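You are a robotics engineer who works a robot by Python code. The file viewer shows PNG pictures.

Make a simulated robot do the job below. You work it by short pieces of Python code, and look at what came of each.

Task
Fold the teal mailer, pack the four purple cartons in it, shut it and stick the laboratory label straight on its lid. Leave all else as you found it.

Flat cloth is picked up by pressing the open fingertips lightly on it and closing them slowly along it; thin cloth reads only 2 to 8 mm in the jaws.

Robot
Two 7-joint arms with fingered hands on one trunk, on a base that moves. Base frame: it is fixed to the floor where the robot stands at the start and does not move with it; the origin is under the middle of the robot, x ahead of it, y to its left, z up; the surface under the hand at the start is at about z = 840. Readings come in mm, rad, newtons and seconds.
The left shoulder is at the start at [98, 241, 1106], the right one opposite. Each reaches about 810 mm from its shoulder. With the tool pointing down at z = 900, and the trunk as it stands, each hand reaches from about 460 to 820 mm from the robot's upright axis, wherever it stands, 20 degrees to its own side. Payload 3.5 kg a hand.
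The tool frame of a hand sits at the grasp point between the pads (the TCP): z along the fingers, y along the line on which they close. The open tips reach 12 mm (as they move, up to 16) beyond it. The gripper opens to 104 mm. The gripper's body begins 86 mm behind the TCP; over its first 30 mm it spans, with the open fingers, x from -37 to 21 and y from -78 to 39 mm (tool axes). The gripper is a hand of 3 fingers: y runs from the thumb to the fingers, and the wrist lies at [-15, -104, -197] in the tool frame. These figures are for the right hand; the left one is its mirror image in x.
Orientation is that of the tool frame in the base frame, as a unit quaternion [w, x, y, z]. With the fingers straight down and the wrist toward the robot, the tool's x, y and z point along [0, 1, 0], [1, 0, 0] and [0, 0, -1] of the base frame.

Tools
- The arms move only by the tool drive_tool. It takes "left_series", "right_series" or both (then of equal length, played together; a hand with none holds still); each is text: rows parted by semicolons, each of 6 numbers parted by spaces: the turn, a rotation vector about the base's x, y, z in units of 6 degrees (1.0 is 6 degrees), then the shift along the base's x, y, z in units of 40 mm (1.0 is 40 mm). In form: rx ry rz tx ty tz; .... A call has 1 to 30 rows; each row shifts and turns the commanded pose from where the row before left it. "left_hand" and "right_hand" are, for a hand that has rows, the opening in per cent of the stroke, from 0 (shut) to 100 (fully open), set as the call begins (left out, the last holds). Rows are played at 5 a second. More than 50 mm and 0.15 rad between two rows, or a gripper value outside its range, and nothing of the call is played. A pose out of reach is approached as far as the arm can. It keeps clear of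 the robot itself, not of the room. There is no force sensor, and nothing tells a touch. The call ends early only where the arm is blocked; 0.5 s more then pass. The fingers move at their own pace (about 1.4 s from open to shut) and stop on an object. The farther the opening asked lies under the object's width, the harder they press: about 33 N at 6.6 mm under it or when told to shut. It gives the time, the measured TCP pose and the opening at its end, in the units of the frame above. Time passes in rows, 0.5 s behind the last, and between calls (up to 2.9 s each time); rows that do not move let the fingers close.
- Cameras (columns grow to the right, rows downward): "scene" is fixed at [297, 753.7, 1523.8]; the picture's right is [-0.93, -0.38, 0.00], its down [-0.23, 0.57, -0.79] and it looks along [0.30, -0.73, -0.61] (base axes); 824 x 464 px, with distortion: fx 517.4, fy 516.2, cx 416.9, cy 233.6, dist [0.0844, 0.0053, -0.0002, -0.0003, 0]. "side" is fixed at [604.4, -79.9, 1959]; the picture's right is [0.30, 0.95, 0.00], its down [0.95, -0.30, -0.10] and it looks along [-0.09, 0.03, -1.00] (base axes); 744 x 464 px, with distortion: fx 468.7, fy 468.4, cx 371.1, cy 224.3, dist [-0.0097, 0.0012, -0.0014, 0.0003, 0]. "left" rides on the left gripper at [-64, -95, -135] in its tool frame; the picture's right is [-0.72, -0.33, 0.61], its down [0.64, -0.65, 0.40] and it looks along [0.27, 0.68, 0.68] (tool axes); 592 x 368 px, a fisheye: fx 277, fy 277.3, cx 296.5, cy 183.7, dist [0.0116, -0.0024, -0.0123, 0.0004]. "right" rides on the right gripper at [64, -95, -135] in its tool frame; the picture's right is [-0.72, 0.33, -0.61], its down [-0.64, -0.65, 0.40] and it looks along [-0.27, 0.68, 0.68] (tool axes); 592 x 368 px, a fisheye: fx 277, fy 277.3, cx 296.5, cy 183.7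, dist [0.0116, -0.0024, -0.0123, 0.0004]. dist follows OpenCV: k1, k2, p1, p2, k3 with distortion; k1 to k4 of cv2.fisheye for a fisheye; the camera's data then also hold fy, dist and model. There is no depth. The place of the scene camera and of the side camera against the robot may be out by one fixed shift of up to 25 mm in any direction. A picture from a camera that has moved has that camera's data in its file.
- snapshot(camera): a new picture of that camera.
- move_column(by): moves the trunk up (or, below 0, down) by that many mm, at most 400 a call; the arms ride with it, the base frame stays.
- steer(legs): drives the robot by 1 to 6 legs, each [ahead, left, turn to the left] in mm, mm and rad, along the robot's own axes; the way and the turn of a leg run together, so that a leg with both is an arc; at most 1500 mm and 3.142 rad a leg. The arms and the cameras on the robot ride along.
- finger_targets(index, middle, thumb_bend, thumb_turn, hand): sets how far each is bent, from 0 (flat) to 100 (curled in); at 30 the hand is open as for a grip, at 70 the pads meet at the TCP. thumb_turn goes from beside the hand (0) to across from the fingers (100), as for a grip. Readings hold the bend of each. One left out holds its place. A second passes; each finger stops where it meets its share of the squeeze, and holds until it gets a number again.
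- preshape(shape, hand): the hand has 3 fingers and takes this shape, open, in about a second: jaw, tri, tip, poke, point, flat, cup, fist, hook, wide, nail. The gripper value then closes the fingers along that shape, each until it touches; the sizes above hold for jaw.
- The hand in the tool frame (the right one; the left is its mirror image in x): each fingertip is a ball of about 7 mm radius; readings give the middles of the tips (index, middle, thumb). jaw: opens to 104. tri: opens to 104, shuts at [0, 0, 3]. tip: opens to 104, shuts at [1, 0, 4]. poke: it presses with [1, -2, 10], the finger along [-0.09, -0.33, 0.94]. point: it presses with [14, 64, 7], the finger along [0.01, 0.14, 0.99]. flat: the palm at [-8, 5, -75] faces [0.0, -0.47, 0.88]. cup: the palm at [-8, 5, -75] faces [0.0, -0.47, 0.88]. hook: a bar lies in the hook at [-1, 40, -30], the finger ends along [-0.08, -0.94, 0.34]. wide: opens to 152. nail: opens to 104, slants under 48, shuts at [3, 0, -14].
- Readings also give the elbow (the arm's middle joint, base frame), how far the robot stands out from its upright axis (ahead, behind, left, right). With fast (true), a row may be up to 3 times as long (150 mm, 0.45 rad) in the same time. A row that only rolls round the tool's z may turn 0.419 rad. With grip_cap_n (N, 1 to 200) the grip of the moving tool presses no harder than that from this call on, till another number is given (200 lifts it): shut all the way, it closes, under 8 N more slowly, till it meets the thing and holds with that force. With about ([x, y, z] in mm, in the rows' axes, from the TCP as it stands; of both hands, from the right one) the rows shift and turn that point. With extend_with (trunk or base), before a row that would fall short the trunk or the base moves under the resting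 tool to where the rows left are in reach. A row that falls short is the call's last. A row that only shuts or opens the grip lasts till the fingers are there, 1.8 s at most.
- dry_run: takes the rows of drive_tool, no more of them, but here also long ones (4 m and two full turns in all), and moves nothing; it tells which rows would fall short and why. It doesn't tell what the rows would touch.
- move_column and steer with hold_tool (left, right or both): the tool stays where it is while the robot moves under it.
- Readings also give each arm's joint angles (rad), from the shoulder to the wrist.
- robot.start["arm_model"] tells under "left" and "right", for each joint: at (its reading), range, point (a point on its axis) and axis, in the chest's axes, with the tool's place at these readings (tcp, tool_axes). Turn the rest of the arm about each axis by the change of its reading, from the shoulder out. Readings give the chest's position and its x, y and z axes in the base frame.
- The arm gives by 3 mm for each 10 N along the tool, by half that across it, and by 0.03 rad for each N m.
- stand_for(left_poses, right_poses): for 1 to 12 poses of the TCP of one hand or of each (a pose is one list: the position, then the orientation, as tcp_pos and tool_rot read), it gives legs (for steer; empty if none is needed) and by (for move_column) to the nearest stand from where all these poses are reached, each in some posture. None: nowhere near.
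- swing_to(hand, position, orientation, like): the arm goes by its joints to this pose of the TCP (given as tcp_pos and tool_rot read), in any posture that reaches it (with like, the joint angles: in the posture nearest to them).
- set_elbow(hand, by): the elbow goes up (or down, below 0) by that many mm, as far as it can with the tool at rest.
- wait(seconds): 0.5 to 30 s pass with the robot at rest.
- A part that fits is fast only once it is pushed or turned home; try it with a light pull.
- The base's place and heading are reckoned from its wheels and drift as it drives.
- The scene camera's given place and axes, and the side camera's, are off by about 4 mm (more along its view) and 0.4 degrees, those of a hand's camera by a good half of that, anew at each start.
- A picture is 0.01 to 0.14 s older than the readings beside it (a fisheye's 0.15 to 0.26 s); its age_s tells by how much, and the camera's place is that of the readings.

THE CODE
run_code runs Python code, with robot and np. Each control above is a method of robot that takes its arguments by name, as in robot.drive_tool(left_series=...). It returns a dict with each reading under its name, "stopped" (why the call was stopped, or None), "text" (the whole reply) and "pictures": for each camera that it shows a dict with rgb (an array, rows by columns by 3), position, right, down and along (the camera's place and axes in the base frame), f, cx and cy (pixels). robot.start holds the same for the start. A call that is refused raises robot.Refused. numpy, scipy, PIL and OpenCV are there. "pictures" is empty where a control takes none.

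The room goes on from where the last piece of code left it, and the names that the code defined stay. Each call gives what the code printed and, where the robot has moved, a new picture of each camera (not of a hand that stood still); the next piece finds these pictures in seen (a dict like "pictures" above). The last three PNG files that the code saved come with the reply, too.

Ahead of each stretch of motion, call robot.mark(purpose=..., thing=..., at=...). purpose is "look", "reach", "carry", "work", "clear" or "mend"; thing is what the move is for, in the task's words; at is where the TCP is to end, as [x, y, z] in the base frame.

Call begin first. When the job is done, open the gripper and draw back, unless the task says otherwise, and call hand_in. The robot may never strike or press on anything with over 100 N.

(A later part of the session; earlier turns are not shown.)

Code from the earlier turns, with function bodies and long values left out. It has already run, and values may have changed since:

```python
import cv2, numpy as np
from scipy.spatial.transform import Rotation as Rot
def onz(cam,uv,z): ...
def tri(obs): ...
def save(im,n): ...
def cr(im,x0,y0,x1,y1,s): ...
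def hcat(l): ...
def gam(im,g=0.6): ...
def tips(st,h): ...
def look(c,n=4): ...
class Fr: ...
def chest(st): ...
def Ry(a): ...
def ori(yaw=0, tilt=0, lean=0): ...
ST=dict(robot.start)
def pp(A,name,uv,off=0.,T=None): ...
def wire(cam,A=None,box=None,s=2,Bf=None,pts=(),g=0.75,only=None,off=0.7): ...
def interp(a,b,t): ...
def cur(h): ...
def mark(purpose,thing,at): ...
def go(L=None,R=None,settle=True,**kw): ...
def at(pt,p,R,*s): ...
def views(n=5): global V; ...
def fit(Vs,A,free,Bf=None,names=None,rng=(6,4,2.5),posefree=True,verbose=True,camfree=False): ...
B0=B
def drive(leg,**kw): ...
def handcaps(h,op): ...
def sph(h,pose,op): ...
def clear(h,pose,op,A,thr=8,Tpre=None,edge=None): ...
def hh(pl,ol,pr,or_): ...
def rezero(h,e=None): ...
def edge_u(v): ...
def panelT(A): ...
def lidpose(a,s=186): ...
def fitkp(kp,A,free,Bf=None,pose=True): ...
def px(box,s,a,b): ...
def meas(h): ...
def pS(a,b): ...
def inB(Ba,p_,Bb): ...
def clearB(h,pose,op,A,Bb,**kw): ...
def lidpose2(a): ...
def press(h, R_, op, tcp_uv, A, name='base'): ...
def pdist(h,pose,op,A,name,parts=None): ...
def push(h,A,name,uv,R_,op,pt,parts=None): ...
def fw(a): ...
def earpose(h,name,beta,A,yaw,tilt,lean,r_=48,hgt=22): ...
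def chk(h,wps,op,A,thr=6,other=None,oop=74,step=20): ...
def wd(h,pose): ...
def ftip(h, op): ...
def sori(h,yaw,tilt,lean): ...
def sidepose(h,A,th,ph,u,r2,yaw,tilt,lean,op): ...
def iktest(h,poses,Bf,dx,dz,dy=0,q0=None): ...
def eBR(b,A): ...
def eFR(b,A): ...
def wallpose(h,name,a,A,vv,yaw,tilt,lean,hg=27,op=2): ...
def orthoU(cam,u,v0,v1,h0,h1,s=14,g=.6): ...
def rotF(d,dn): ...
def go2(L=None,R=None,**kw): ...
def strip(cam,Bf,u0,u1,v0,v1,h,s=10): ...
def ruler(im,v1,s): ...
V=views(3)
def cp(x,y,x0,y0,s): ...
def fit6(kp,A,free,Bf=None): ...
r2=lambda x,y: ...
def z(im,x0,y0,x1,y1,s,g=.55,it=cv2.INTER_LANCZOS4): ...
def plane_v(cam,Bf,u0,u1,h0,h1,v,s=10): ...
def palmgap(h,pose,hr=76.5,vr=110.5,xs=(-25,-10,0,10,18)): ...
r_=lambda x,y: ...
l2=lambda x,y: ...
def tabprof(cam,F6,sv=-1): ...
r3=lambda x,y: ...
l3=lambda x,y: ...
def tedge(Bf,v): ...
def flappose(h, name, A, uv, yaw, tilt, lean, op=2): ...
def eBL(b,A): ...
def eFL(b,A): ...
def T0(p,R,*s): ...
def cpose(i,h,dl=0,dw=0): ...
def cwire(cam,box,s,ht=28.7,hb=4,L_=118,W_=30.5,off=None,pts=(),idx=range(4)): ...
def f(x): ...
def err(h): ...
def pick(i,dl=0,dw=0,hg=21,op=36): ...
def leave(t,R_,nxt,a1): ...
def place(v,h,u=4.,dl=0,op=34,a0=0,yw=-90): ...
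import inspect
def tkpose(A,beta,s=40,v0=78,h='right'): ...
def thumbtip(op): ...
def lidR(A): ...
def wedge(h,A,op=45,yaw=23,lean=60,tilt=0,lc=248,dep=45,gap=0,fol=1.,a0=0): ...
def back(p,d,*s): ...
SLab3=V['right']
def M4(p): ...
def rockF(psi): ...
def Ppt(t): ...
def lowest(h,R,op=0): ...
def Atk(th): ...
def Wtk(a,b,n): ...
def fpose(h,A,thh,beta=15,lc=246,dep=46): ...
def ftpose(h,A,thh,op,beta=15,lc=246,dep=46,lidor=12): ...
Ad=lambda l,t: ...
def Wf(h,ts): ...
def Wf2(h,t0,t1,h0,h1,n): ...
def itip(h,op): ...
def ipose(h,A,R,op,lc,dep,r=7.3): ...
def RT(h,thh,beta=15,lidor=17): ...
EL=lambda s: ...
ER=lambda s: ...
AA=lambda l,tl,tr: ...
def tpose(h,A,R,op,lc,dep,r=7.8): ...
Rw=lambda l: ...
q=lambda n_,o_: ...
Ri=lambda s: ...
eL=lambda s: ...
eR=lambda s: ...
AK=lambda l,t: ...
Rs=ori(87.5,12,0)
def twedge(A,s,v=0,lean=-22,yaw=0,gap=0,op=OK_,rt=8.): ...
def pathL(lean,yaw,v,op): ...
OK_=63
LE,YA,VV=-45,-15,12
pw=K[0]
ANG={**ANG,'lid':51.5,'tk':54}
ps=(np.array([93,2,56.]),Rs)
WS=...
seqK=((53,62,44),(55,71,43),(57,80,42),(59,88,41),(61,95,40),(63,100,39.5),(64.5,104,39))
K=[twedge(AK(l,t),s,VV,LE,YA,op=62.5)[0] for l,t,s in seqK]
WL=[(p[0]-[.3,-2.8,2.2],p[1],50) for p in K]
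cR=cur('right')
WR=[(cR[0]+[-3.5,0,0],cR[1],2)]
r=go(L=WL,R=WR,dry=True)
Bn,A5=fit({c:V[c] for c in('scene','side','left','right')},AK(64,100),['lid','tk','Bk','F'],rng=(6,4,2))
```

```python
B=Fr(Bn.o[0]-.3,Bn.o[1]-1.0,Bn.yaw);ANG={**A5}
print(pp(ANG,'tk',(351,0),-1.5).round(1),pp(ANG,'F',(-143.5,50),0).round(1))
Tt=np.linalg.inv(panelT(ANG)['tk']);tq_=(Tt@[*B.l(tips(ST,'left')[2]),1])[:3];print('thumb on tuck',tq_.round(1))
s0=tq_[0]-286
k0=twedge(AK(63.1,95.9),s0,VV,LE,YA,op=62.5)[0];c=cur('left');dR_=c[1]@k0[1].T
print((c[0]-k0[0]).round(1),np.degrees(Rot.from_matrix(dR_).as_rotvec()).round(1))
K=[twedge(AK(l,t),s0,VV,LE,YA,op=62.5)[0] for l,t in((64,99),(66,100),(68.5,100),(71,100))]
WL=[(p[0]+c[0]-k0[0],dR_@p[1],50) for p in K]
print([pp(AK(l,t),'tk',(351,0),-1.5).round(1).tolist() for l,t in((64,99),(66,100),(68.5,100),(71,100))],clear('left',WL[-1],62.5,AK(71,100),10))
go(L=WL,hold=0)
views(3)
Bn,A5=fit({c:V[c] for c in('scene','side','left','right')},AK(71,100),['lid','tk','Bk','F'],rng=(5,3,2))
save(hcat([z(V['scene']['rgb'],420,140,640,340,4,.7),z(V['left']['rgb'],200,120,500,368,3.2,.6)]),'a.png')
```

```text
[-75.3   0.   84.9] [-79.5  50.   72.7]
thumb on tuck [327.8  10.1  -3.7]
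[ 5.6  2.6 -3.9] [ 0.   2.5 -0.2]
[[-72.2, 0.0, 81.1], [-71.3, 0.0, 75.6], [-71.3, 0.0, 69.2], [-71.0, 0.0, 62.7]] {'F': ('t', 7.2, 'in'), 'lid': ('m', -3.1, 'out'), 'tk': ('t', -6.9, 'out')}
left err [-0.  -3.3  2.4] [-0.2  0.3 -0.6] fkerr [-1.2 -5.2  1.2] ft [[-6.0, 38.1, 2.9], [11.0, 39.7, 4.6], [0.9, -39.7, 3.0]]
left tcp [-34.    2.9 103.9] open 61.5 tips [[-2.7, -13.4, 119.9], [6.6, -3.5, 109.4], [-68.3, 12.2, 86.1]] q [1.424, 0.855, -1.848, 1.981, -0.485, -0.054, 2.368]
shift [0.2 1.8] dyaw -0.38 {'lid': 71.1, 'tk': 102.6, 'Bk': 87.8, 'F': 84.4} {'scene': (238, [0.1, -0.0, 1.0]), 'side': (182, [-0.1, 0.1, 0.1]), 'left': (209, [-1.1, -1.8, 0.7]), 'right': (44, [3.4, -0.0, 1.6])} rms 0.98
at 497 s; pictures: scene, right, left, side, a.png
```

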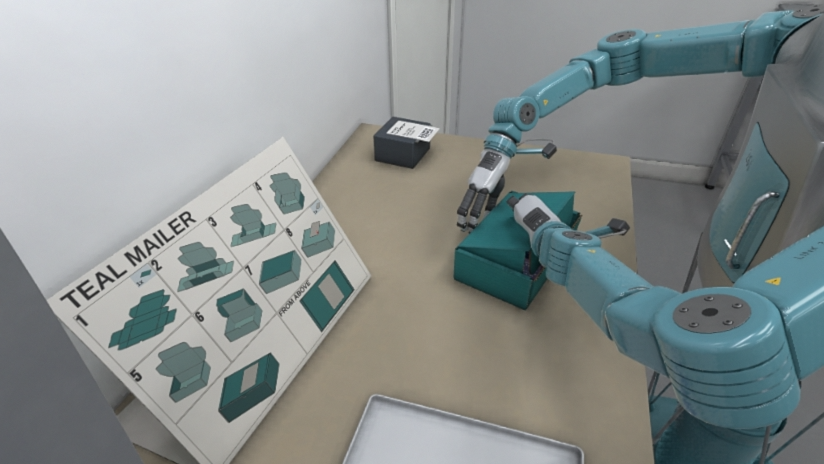

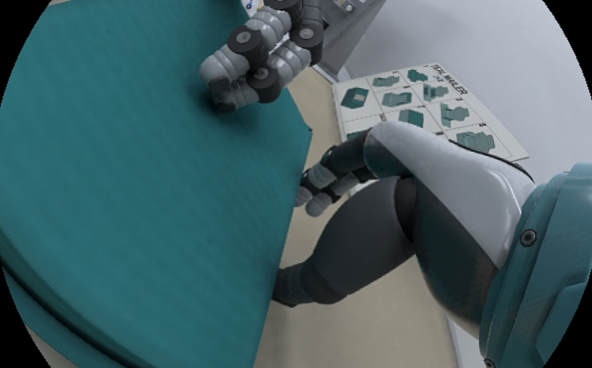

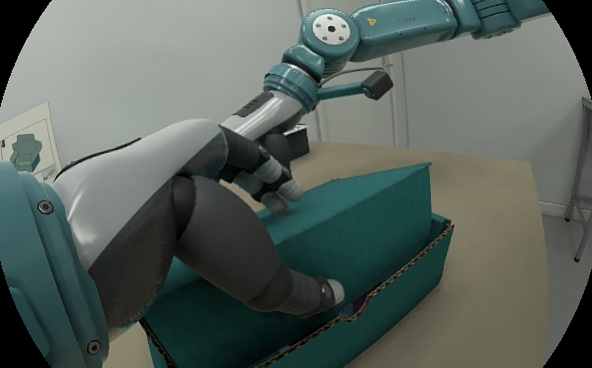

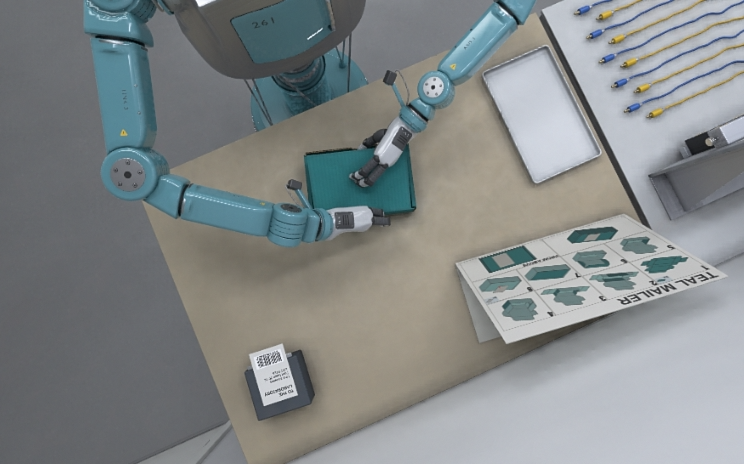

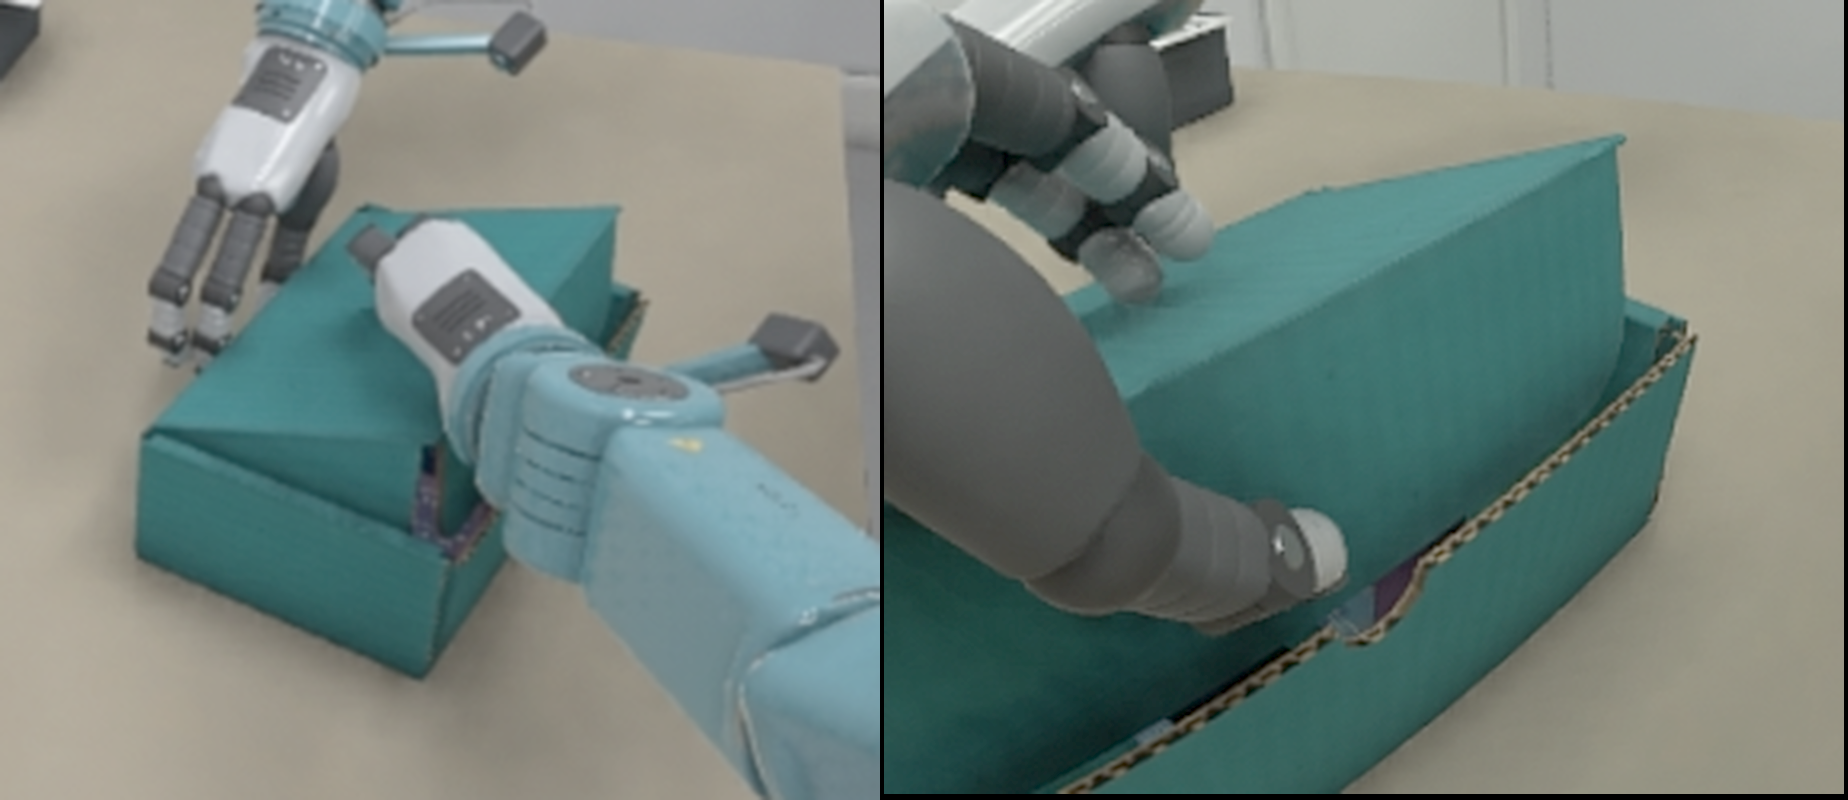

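```python
B=Fr(Bn.o[0]-.3,Bn.o[1]-1.2,Bn.yaw);ANG={**A5,'Bk':87.5}
def mtip(h,op): return np.array([-11. if h=='right' else 11.,op/2+7.3,4.])
c=cur('left');Tl=np.linalg.inv(panelT(ANG)['lid']);mq=(Tl@[*B.l(tips(ST,'left')[1]),1])[:3];print(mq.round(1))
def lidpt(l): return (panelT(AK(l,90))['lid']@[*mq,1])[:3]
f0=c[0]+c[1]@mtip('left',62.5)
sq=[(72,5,70),(74.5,12,78),(78,19,78),(82,24,78),(86,26,78),(89.5,27,78),(92,27,78),(93.5,27,78)]
WL=[at(mtip('left',op),f0+lidpt(l)-lidpt(71.1),Ry(pt)@c[1],50) for l,pt,op in sq]
for (l,pt,op),w in zip(sq,WL): print(l,clear('left',w,op,AK(l,np.interp(l,[72,92],[95,82])),8),hh(w,op,cur('right'),72))
r=go(L=WL,dry=True);assert 'every row is in reach' in r['text']
```

```text
[221.1  -4.   -6.7]
72 {'F': ('t', 5.7, 'in'), 'lid': ('m', -2.3, 'out'), 'tk': ('t', -0.6, 'out')} ('m', 'i', 42.5)
74.5 {'lid': ('m', -2.3, 'out')} ('m', 'i', 42.5)
78 {'lid': ('m', -2.3, 'out')} ('m', 'i', 39.8)
82 {'lid': ('m', -2.2, 'out')} ('m', 'i', 38.6)
86 {'lid': ('m', -2.2, 'out')} ('m', 'i', 38.8)
89.5 {'lid': ('m', -2.1, 'out')} ('m', 'i', 39.5)
92 {'lid': ('m', -2.1, 'out')} ('m', 'i', 40.0)
93.5 {'lid': ('m', -2.1, 'out')} ('m', 'i', 40.3)
dry 8 rows: every row is in reach
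left fingertips at the last pose, as now bent (base frame): [[404.0, -63.0, 932.0], [410.0, -54.0, 918.0], [337.0, -25.0, 931.0]]
at 497 s; pictures: scene, side
```

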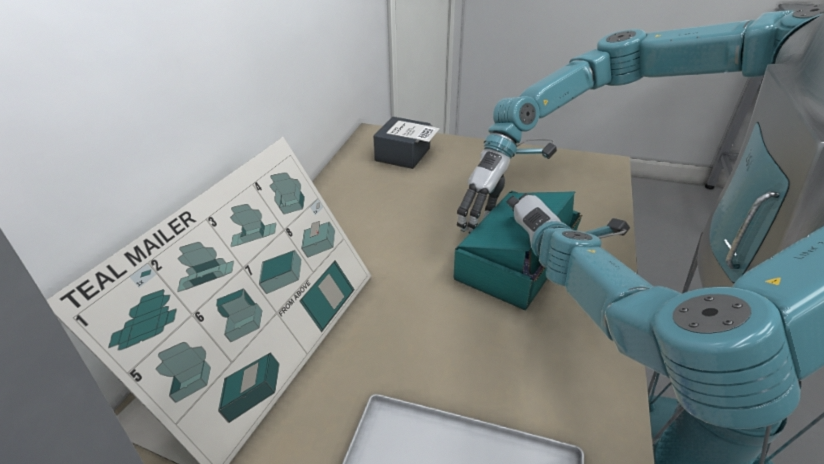

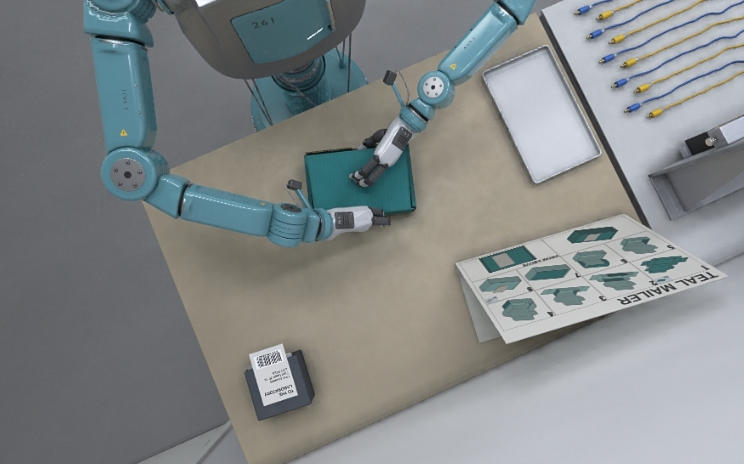

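```python
mark('work','teal mailer lid',WL[-1][0])
go(L=WL,lh=75,hold=1)
views(3)
Bn,A5=fit({c:V[c] for c in('scene','side','left','right')},AK(90,85),['lid','Bk','F'],rng=(5,3,2),names=['base','F','Bk','L','R','L1','R1','lid'])
save(hcat([z(V['scene']['rgb'],420,140,640,340,4,.7),z(V['left']['rgb'],200,120,500,368,3.2,.6)]),'a.png')
save(hcat([z(V['side']['rgb'],280,110,440,250,6,.7),z(V['right']['rgb'],0,0,400,368,2.3,.7)]),'b2.png')
```

```text
left err [ 0.9 -2.8  3. ] [-0.5 -0.4 -0.3] fkerr [ 0.7 -2.4  2.2] ft [[-5.4, 46.3, 4.1], [11.3, 43.7, 4.6], [1.2, -46.8, 3.0]]
left tcp [-47.5   4.6  94.4] open 78.4 tips [[-4.6, -13.9, 93.1], [-4.8, -2.3, 80.9], [-93.1, 15.5, 93.8]] q [1.845, 0.661, -2.278, 1.874, -0.141, 0.138, 2.634]
shift [-1.6  1.5] dyaw -0.42 {'lid': 87.0, 'Bk': 88.4, 'F': 84.8} {'scene': (184, [-0.0, -0.0, 0.4]), 'side': (110, [0.0, -0.0, 0.0]), 'left': (164, [-1.9, 0.1, 0.3]), 'right': (104, [4.3, 2.4, 0.9])} rms 0.76
at 499 s; pictures: scene, right, left, side, a.png, b2.png
```

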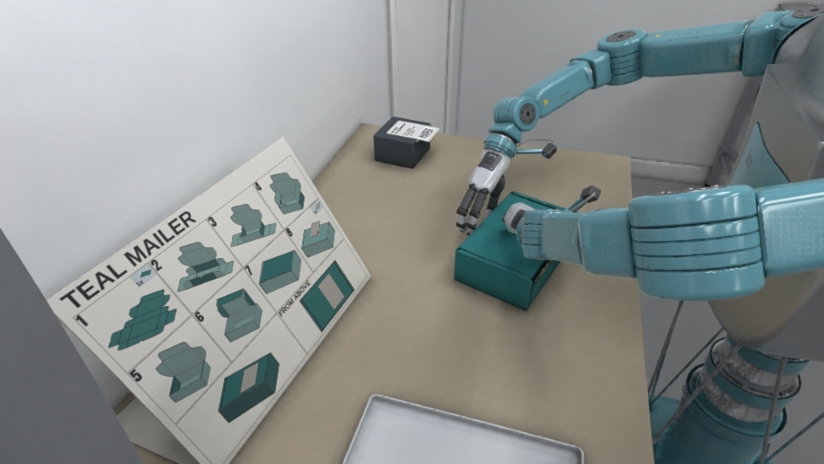

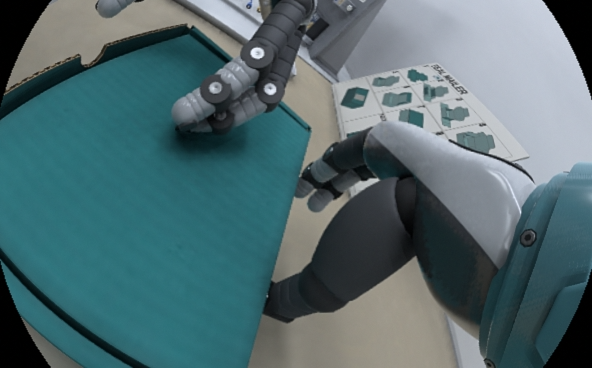

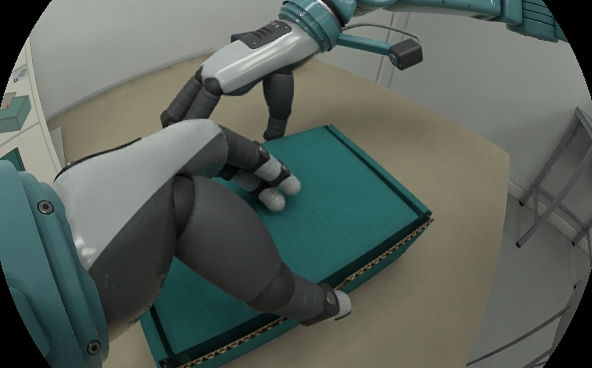

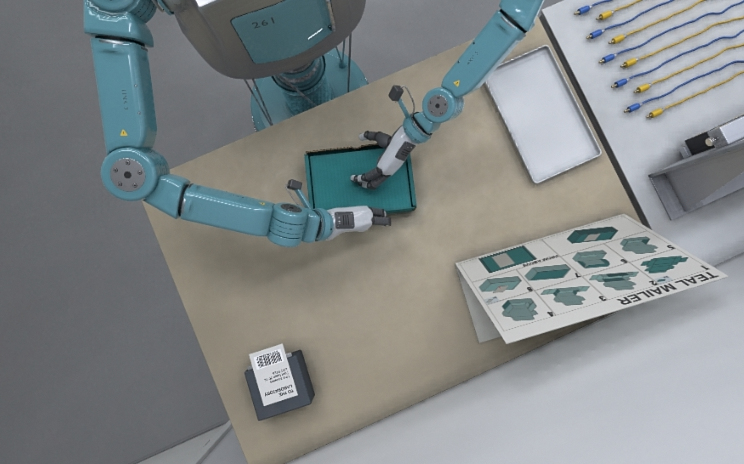

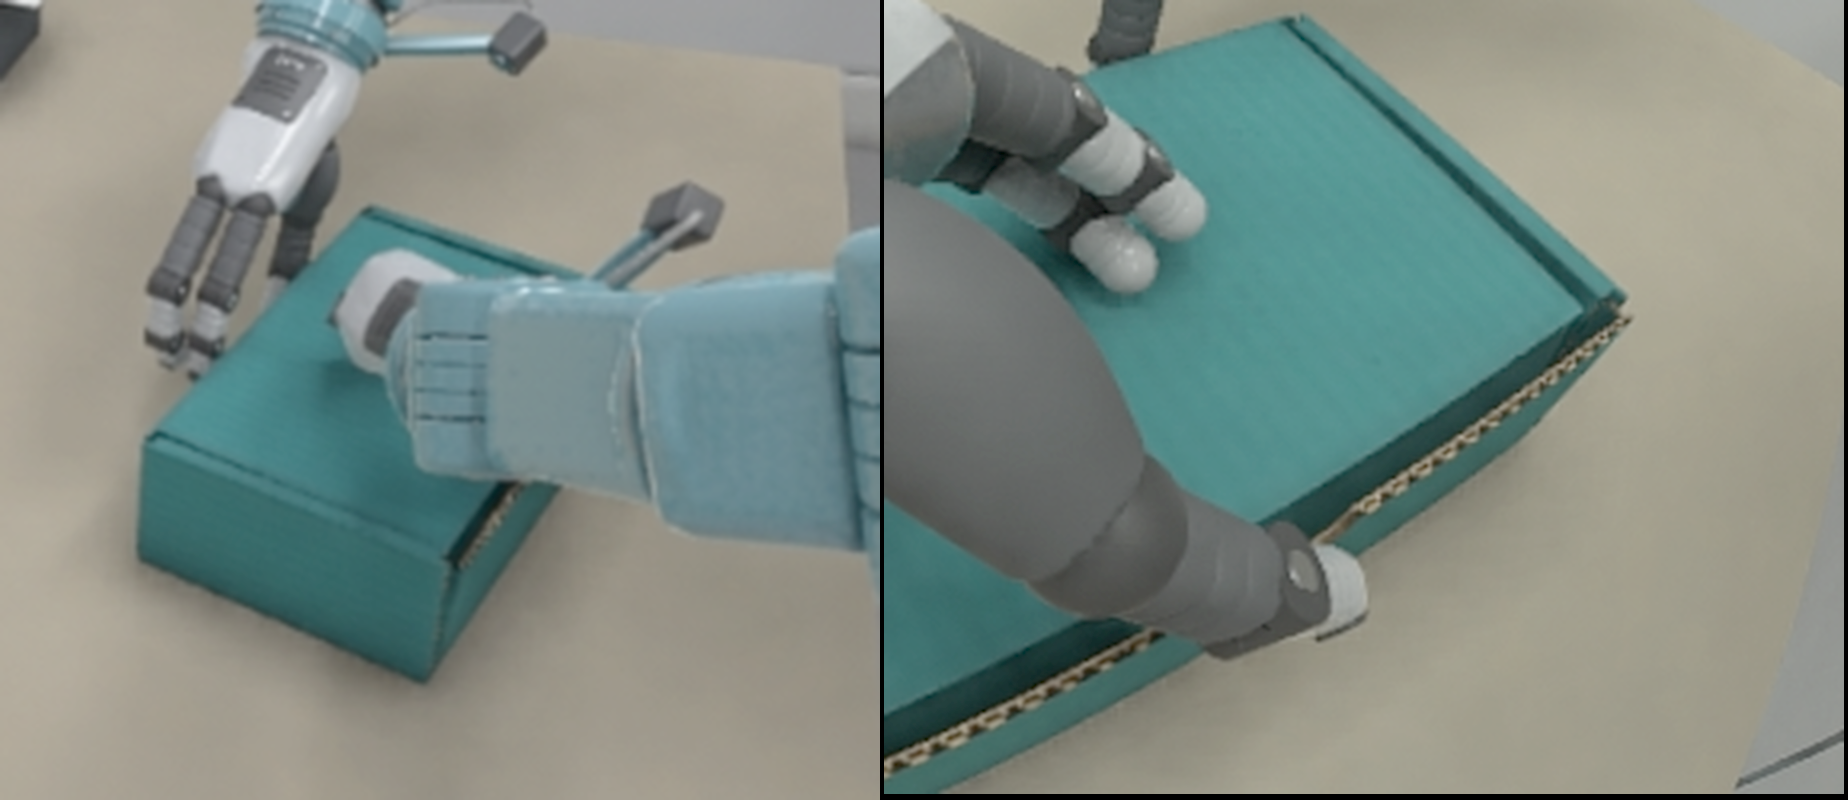

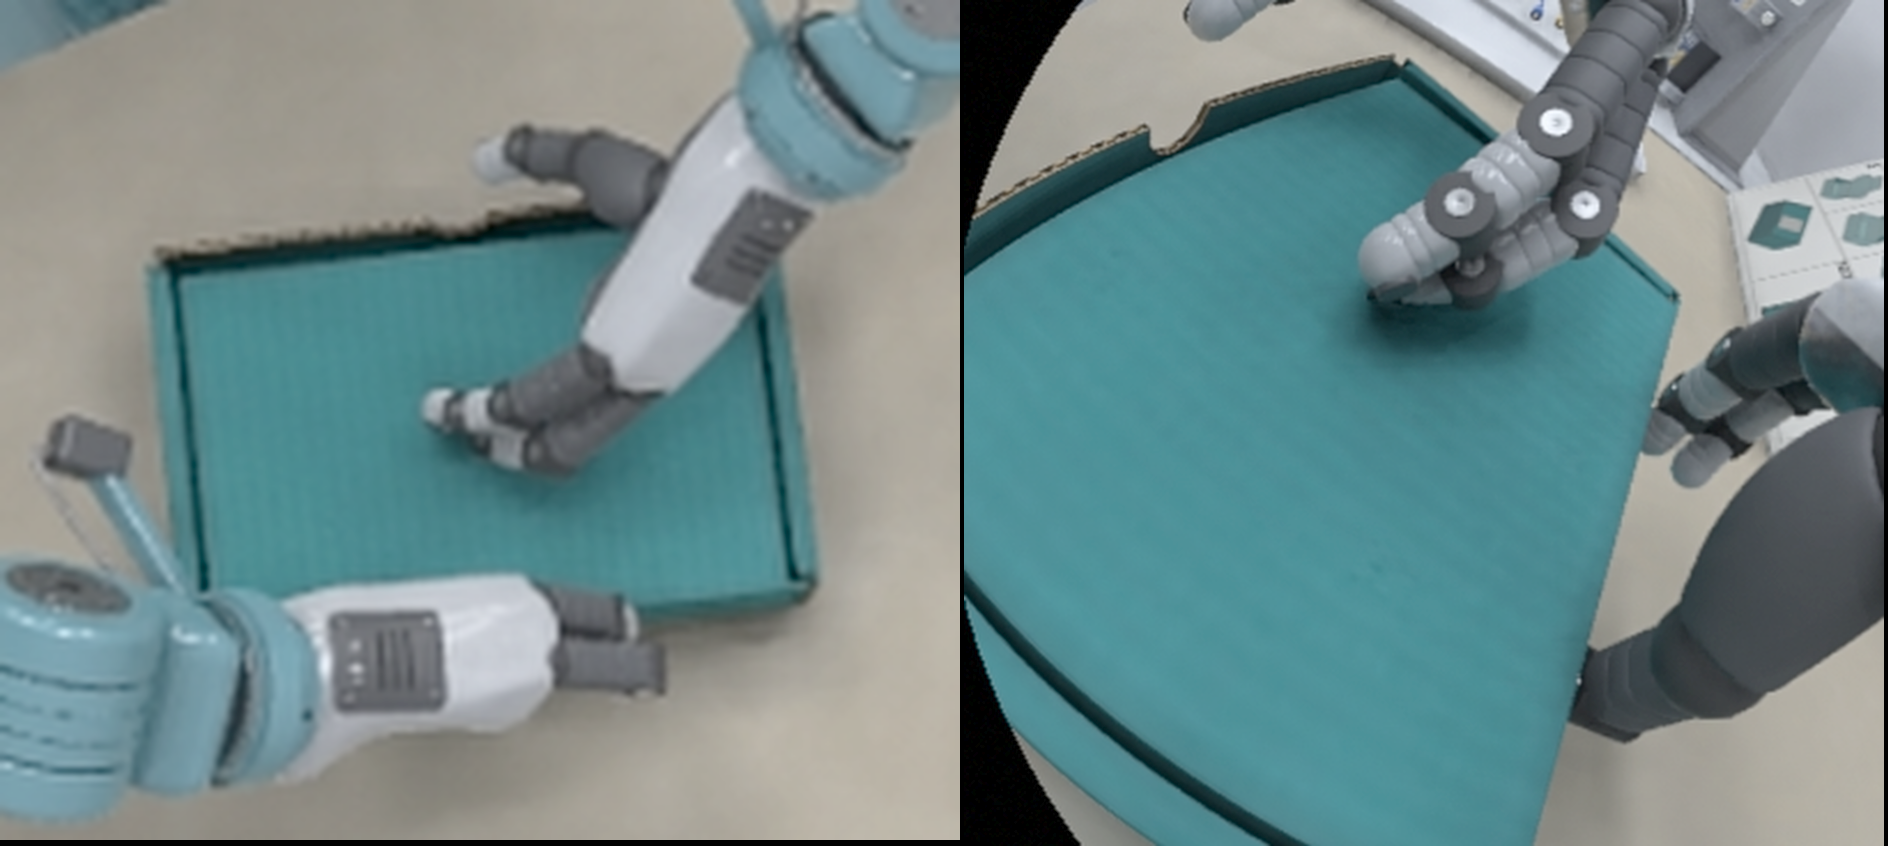

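```python
B=Fr(Bn.o[0]-.3,Bn.o[1]-1.2,Bn.yaw);ANG={**A5,'lid':91.5,'tk':85}
Vs={c:look(c,10) for c in('scene','side')}
save(hcat([z(Vs['scene']['rgb'],365,105,450,175,11,.8),z(Vs['side']['rgb'],235,335,325,428,10,.8)]),'a.png')
save(hcat([z(SLab3['rgb'],445,80,545,175,9,.8),z(V['left']['rgb'],0,0,592,368,1.5,.8)]),'b2.png')
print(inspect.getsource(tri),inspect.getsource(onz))
print(B.o,B.yaw,B0.l(B.o),ST['robot x, y, heading'],ST['trunk travel left (down, up)'],ST['stands out'])
```

```text
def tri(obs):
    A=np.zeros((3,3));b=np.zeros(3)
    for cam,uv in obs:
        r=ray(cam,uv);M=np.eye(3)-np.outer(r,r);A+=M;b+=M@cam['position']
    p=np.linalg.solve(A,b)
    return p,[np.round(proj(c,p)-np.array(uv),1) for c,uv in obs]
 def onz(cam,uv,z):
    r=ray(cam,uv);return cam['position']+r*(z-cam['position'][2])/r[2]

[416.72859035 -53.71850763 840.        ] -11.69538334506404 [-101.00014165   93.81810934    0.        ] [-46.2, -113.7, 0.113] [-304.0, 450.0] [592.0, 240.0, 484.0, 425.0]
at 499 s; pictures: a.png, b2.png
```

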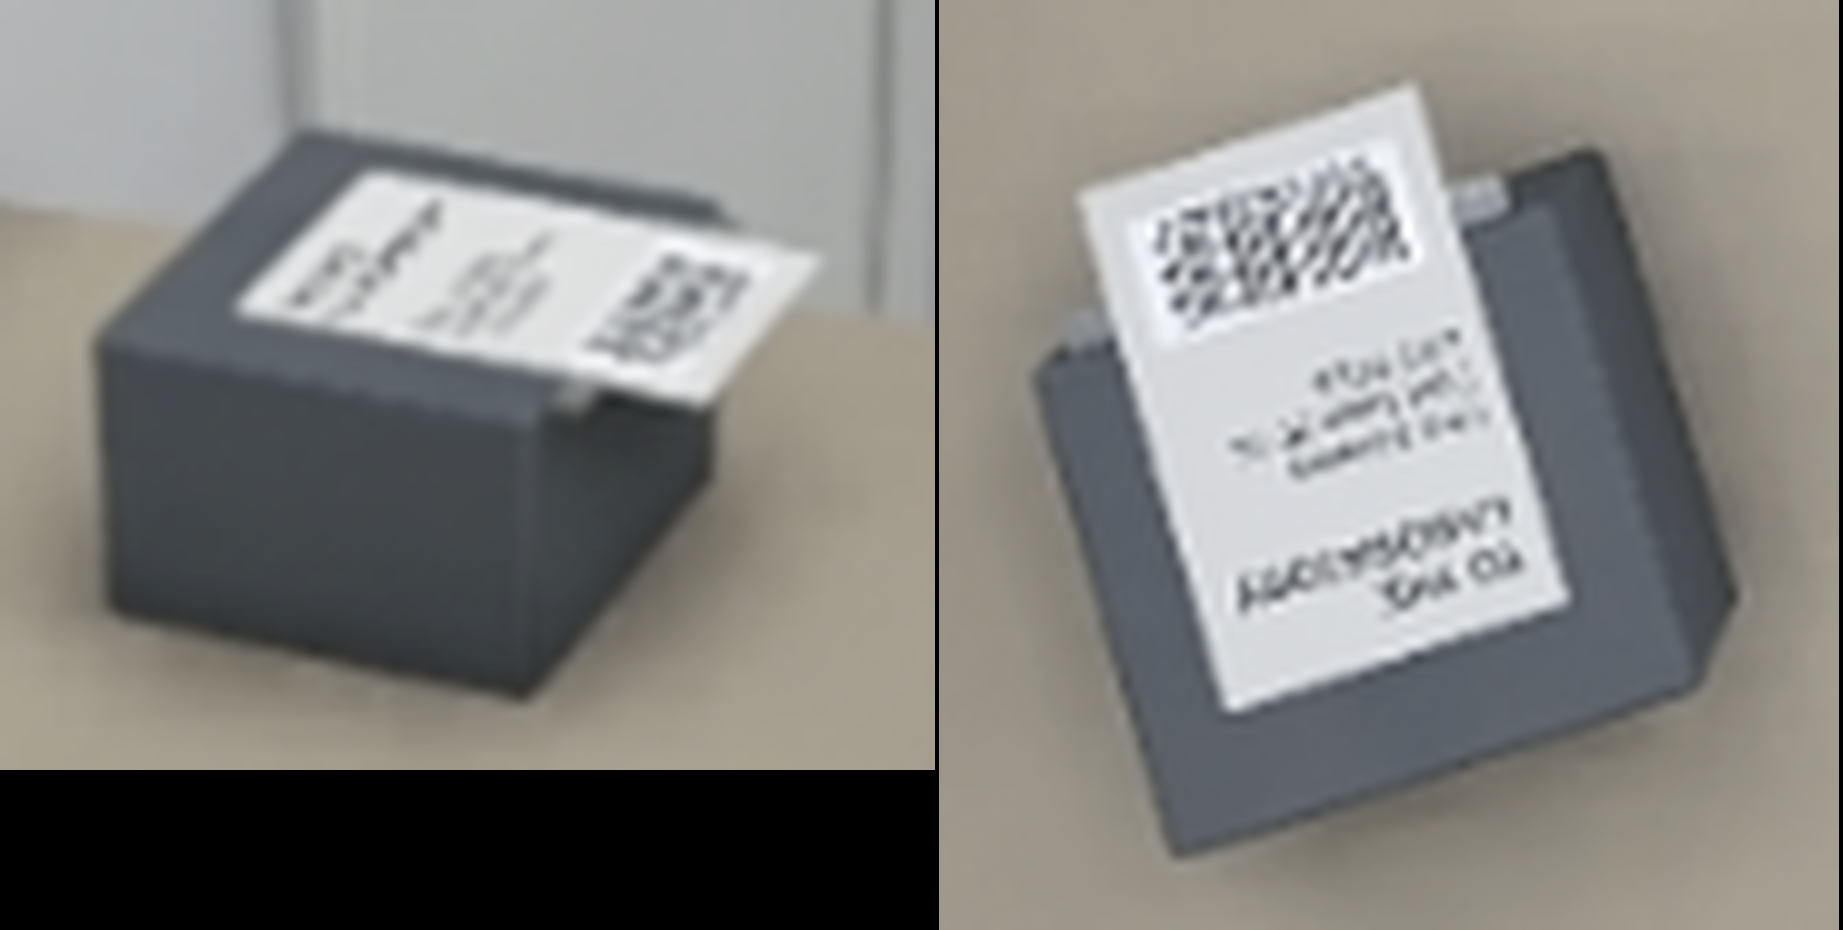

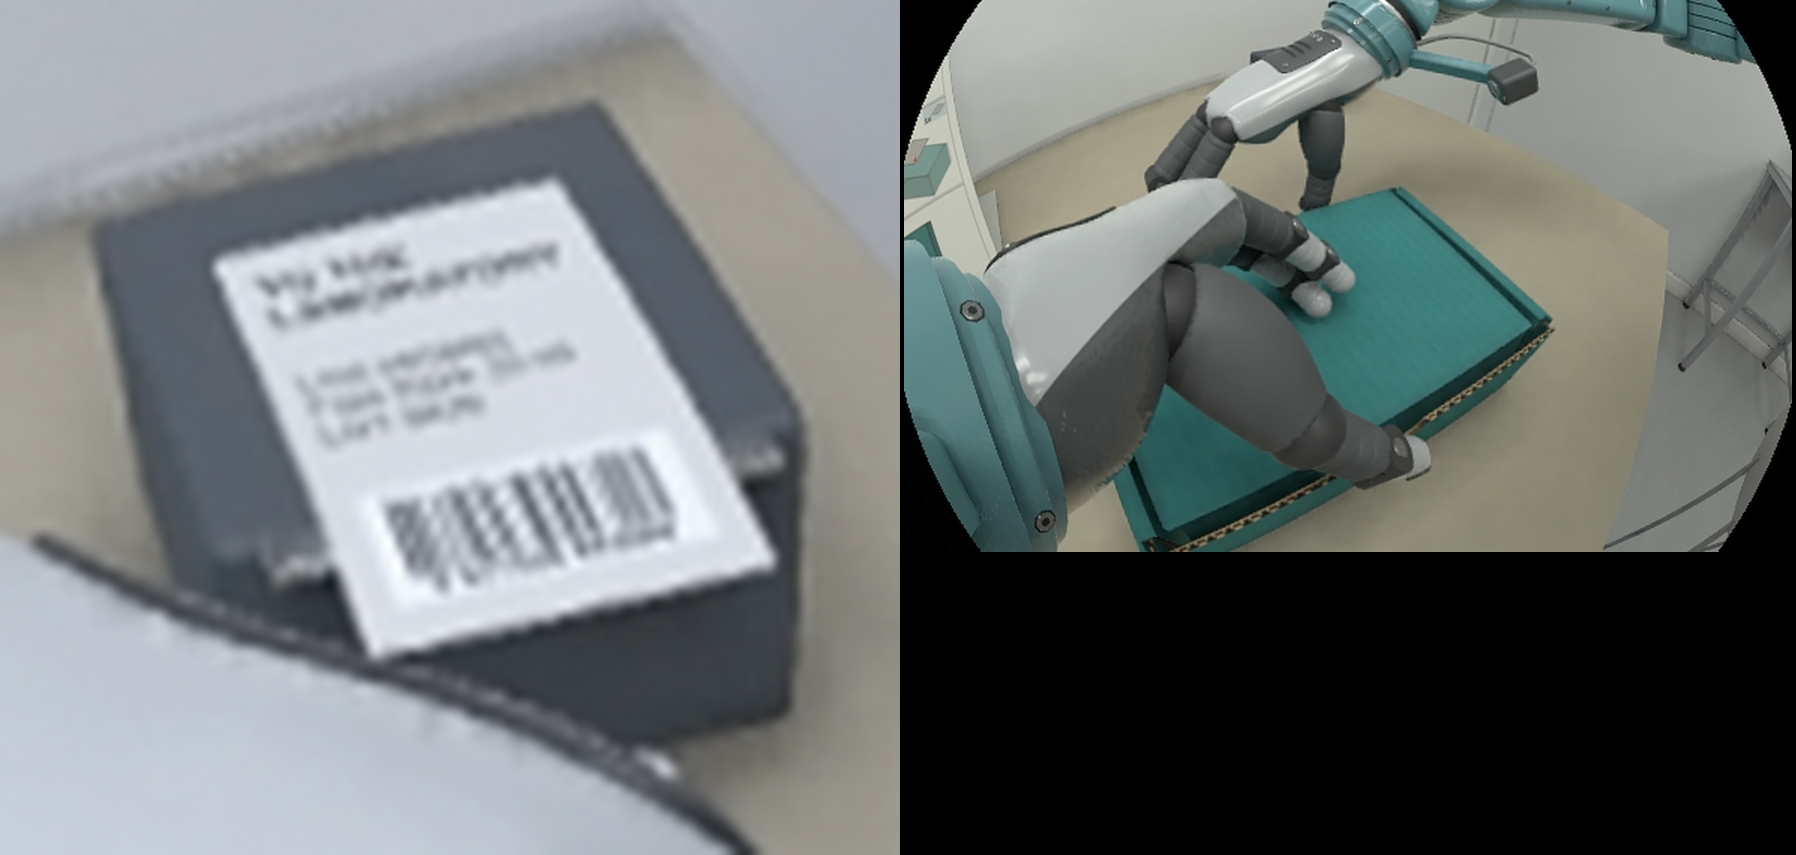

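```python
sc=lambda X,Y:(365+X/11-.45,105+Y/11-.45);sd=lambda X,Y:(235+(X-939)/10-.45,335+Y/10-.45);s3=lambda X,Y:(445+X/9-.44,80+Y/9-.44)
C={'TL':(sc(234,309),sd(1571,602),s3(213,258)),'TR':(sc(366,172),sd(1228,714),s3(556,178)),'BR':(sc(827,255),sd(1078,193),s3(777,565)),'BL':(sc(707,410),sd(1416,84),s3(372,658))}
LC={}
for k,(a,b,c_) in C.items():
    p,r=tri([(Vs['scene'],a),(Vs['side'],b)]);p3,r3=tri([(Vs['scene'],a),(Vs['side'],b),(SLab3,c_)]);LC[k]=p
    print(k,B0.l(p).round(1),r,B0.l(p3).round(1),r3)
for n,a,b in(('top FL',sc(97,340),sd(1697,690)),('top FR',sc(305,130),sd(1175,858)),('top NL',sc(527,425),sd(1548,205)),('bot NL',sc(527,699),sd(1600,150)),('lip L',sc(575,412),sd(1500,175))):
    p,r=tri([(Vs['scene'],a),(Vs['side'],b)]);print(n,B0.l(p).round(1),r)
print([np.linalg.norm(LC[a]-LC[b]).round(1) for a,b in(('TL','TR'),('TR','BR'),('BR','BL'),('BL','TL'))])
d=(LC['TL']+LC['TR']-LC['BL']-LC['BR'])/2;print('yaw world',np.degrees(np.arctan2(d[1],d[0])),'pitch',np.degrees(np.arctan2(d[2],np.hypot(*d[:2]))))
c,Rc=chest(ST);print('shoulder R',B0.l(c+Rc@[20,-240.5,0]).round(),'L',B0.l(c+Rc@[20,240.5,0]).round())
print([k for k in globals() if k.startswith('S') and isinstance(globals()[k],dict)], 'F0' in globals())
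```

```text
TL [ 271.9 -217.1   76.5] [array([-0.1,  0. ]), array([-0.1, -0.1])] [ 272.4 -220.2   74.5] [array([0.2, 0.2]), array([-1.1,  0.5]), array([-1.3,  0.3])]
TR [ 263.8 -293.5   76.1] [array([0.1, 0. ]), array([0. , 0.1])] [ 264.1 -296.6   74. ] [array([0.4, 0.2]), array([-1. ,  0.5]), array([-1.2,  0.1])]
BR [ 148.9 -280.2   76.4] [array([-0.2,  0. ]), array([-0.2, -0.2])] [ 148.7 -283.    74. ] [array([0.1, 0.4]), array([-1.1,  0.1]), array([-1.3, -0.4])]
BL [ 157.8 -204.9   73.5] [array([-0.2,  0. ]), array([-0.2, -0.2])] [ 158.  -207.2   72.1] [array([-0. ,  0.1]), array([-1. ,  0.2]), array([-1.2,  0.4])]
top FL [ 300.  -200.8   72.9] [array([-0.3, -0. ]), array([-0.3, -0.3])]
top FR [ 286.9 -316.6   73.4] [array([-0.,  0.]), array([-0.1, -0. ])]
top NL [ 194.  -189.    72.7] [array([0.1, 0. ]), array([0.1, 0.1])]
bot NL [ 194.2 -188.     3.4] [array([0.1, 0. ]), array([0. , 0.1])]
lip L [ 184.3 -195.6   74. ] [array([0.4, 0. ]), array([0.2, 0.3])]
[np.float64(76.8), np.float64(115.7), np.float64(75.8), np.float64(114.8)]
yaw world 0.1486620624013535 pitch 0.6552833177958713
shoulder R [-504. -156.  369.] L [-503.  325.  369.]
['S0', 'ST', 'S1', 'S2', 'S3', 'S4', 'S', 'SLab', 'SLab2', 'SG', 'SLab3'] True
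at 499 s; pictures: none, as the robot has not moved
```

```python
nc=(LC['BL']+LC['BR'])/2+[-.5,-2.5,0];Lf=Fr(nc[0],nc[1],0.1);HL=75.0
def TL_(p,R,*s): return (B.l(Lf.w(p)),B.R.T@Lf.R@R)+s
def lpose(x,dh=0,al=30,dy=0):
    R=ori(0,90-al,0);return TL_(*at(np.array([-2.,0,3.3]),np.array([x,dy,HL+dh]),R))
pre=lpose(-38,8);pin=lpose(12)
cR=cur('right');cL=cur('left')
print(pre[0].round(),wd('right',pre),wd('right',pin))
for mid_h,f in((150,.45),):
    WR=[(cR[0]+[10,-6,30],cR[1],16),(cR[0]+[22,-50,80],interp(cR,pre,.15)[1],36),((cR[0]+pre[0])/2*[1,1,0]+[-10,0,mid_h],interp(cR,pre,f+.1)[1],44),(pre[0]+[-14,22,22],interp(cR,pre,.93)[1],40),(*pre,22)]
    chk('right',WR,72,ANG,thr=8)
    r=go(R=WR+[(*pin,25)],dry=True)
print(iktest('right',[interp(cR,pre,t) for t in(.2,.4,.6,.8,1)]+[pin],B,0,0))
```

```text
[ 306. -249.   85.] 486 532
chk 17 {'Bk': (('i', 4.0, 'out'), [92.0, -0.0, 66.0]), 'lid': (('i', 4.6, 'out'), [92.0, -0.0, 66.0])}
dry 20 rows: every row is in reach
right fingertips at the last pose, as now bent (base frame): [[741.0, -357.0, 954.0], [741.0, -374.0, 954.0], [697.0, -363.0, 879.0]]
['0/0.6(j2)', '0/0.5(j5)', '0/0.4(j2)', '0/0.4(j2)', '0/0.7(j2)', '0/0.7(j7)']
at 499 s; pictures: scene, side
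```

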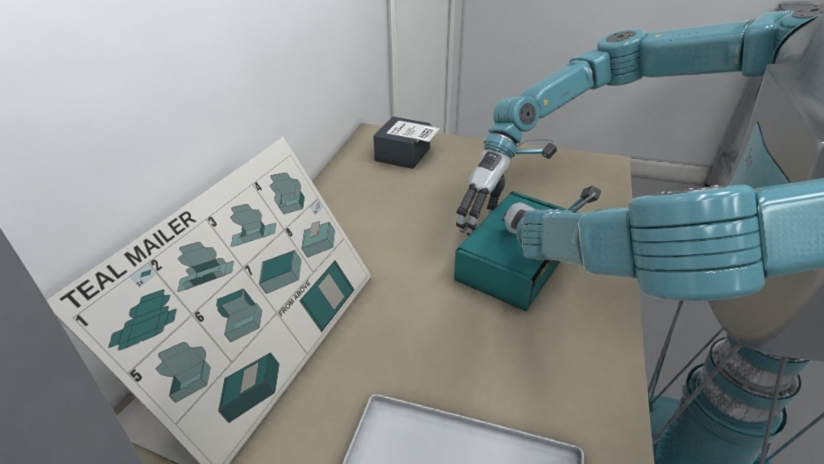

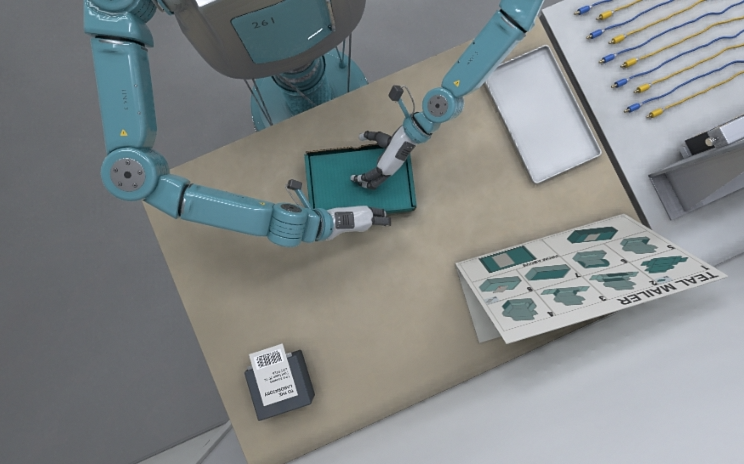

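```python
WL=[(cL[0]-[0,0,1.5],cL[1],3),(cL[0]+[0,0,8],cL[1],6),(cL[0]+[22,8,55],cL[1],18)]
r=go(L=WL,R=WR,dry=True);assert 'every row is in reach' in r['text']
mark('reach','laboratory label',pin[0])
go(L=WL,R=WR,rh=28,hold=1,pad='hold',grip_cap_n=12)
views(4)
save(hcat([z(V['scene']['rgb'],365,80,500,190,7,.8),z(V['side']['rgb'],205,290,335,428,7,.8)]),'a.png')
save(hcat([z(V['right']['rgb'],150,100,450,330,3.2,.8),z(V['left']['rgb'],100,60,500,368,2.4,.7)]),'b2.png')
```

```text
dry 17 rows: every row is in reach
left fingertips at the last pose, as now bent (base frame): [[434.0, -64.0, 985.0], [437.0, -53.0, 973.0], [353.0, -19.0, 987.0]]
right fingertips at the last pose, as now bent (base frame): [[691.0, -357.0, 962.0], [691.0, -374.0, 962.0], [647.0, -363.0, 887.0]]
left err [ 1.  -3.7  1.1] [-0.5  0.  -0.4] fkerr [ 1.1 -5.5  1.2] ft [[-5.4, 46.3, 4.1], [10.8, 46.7, 3.7], [1.2, -46.8, 3.0]]
left tcp [-23.9  11.1 147.5] open 79.7 tips [[19.1, -7.2, 145.9], [21.8, 3.9, 134.5], [-69.5, 21.8, 147.3]] q [2.025, 0.621, -2.321, 1.847, -0.079, 0.237, 2.721]
right err [-0.3 -1.8  3.1] [ 0.3 -0.2  0.1] fkerr [-0.3 -4.1  2.8] ft [[5.4, 21.5, 3.4], [-10.9, 21.9, 3.7], [0.4, -21.8, 3.9]]
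right tcp [ 306.  -250.9   87.8] open 29.8 tips [[318.2, -242.9, 104.8], [322.0, -258.7, 104.9], [298.6, -251.9, 66.9]] q [0.417, 0.133, 0.086, 1.389, -2.442, -0.007, 2.548]
at 503 s; pictures: scene, right, left, side, a.png, b2.png
```

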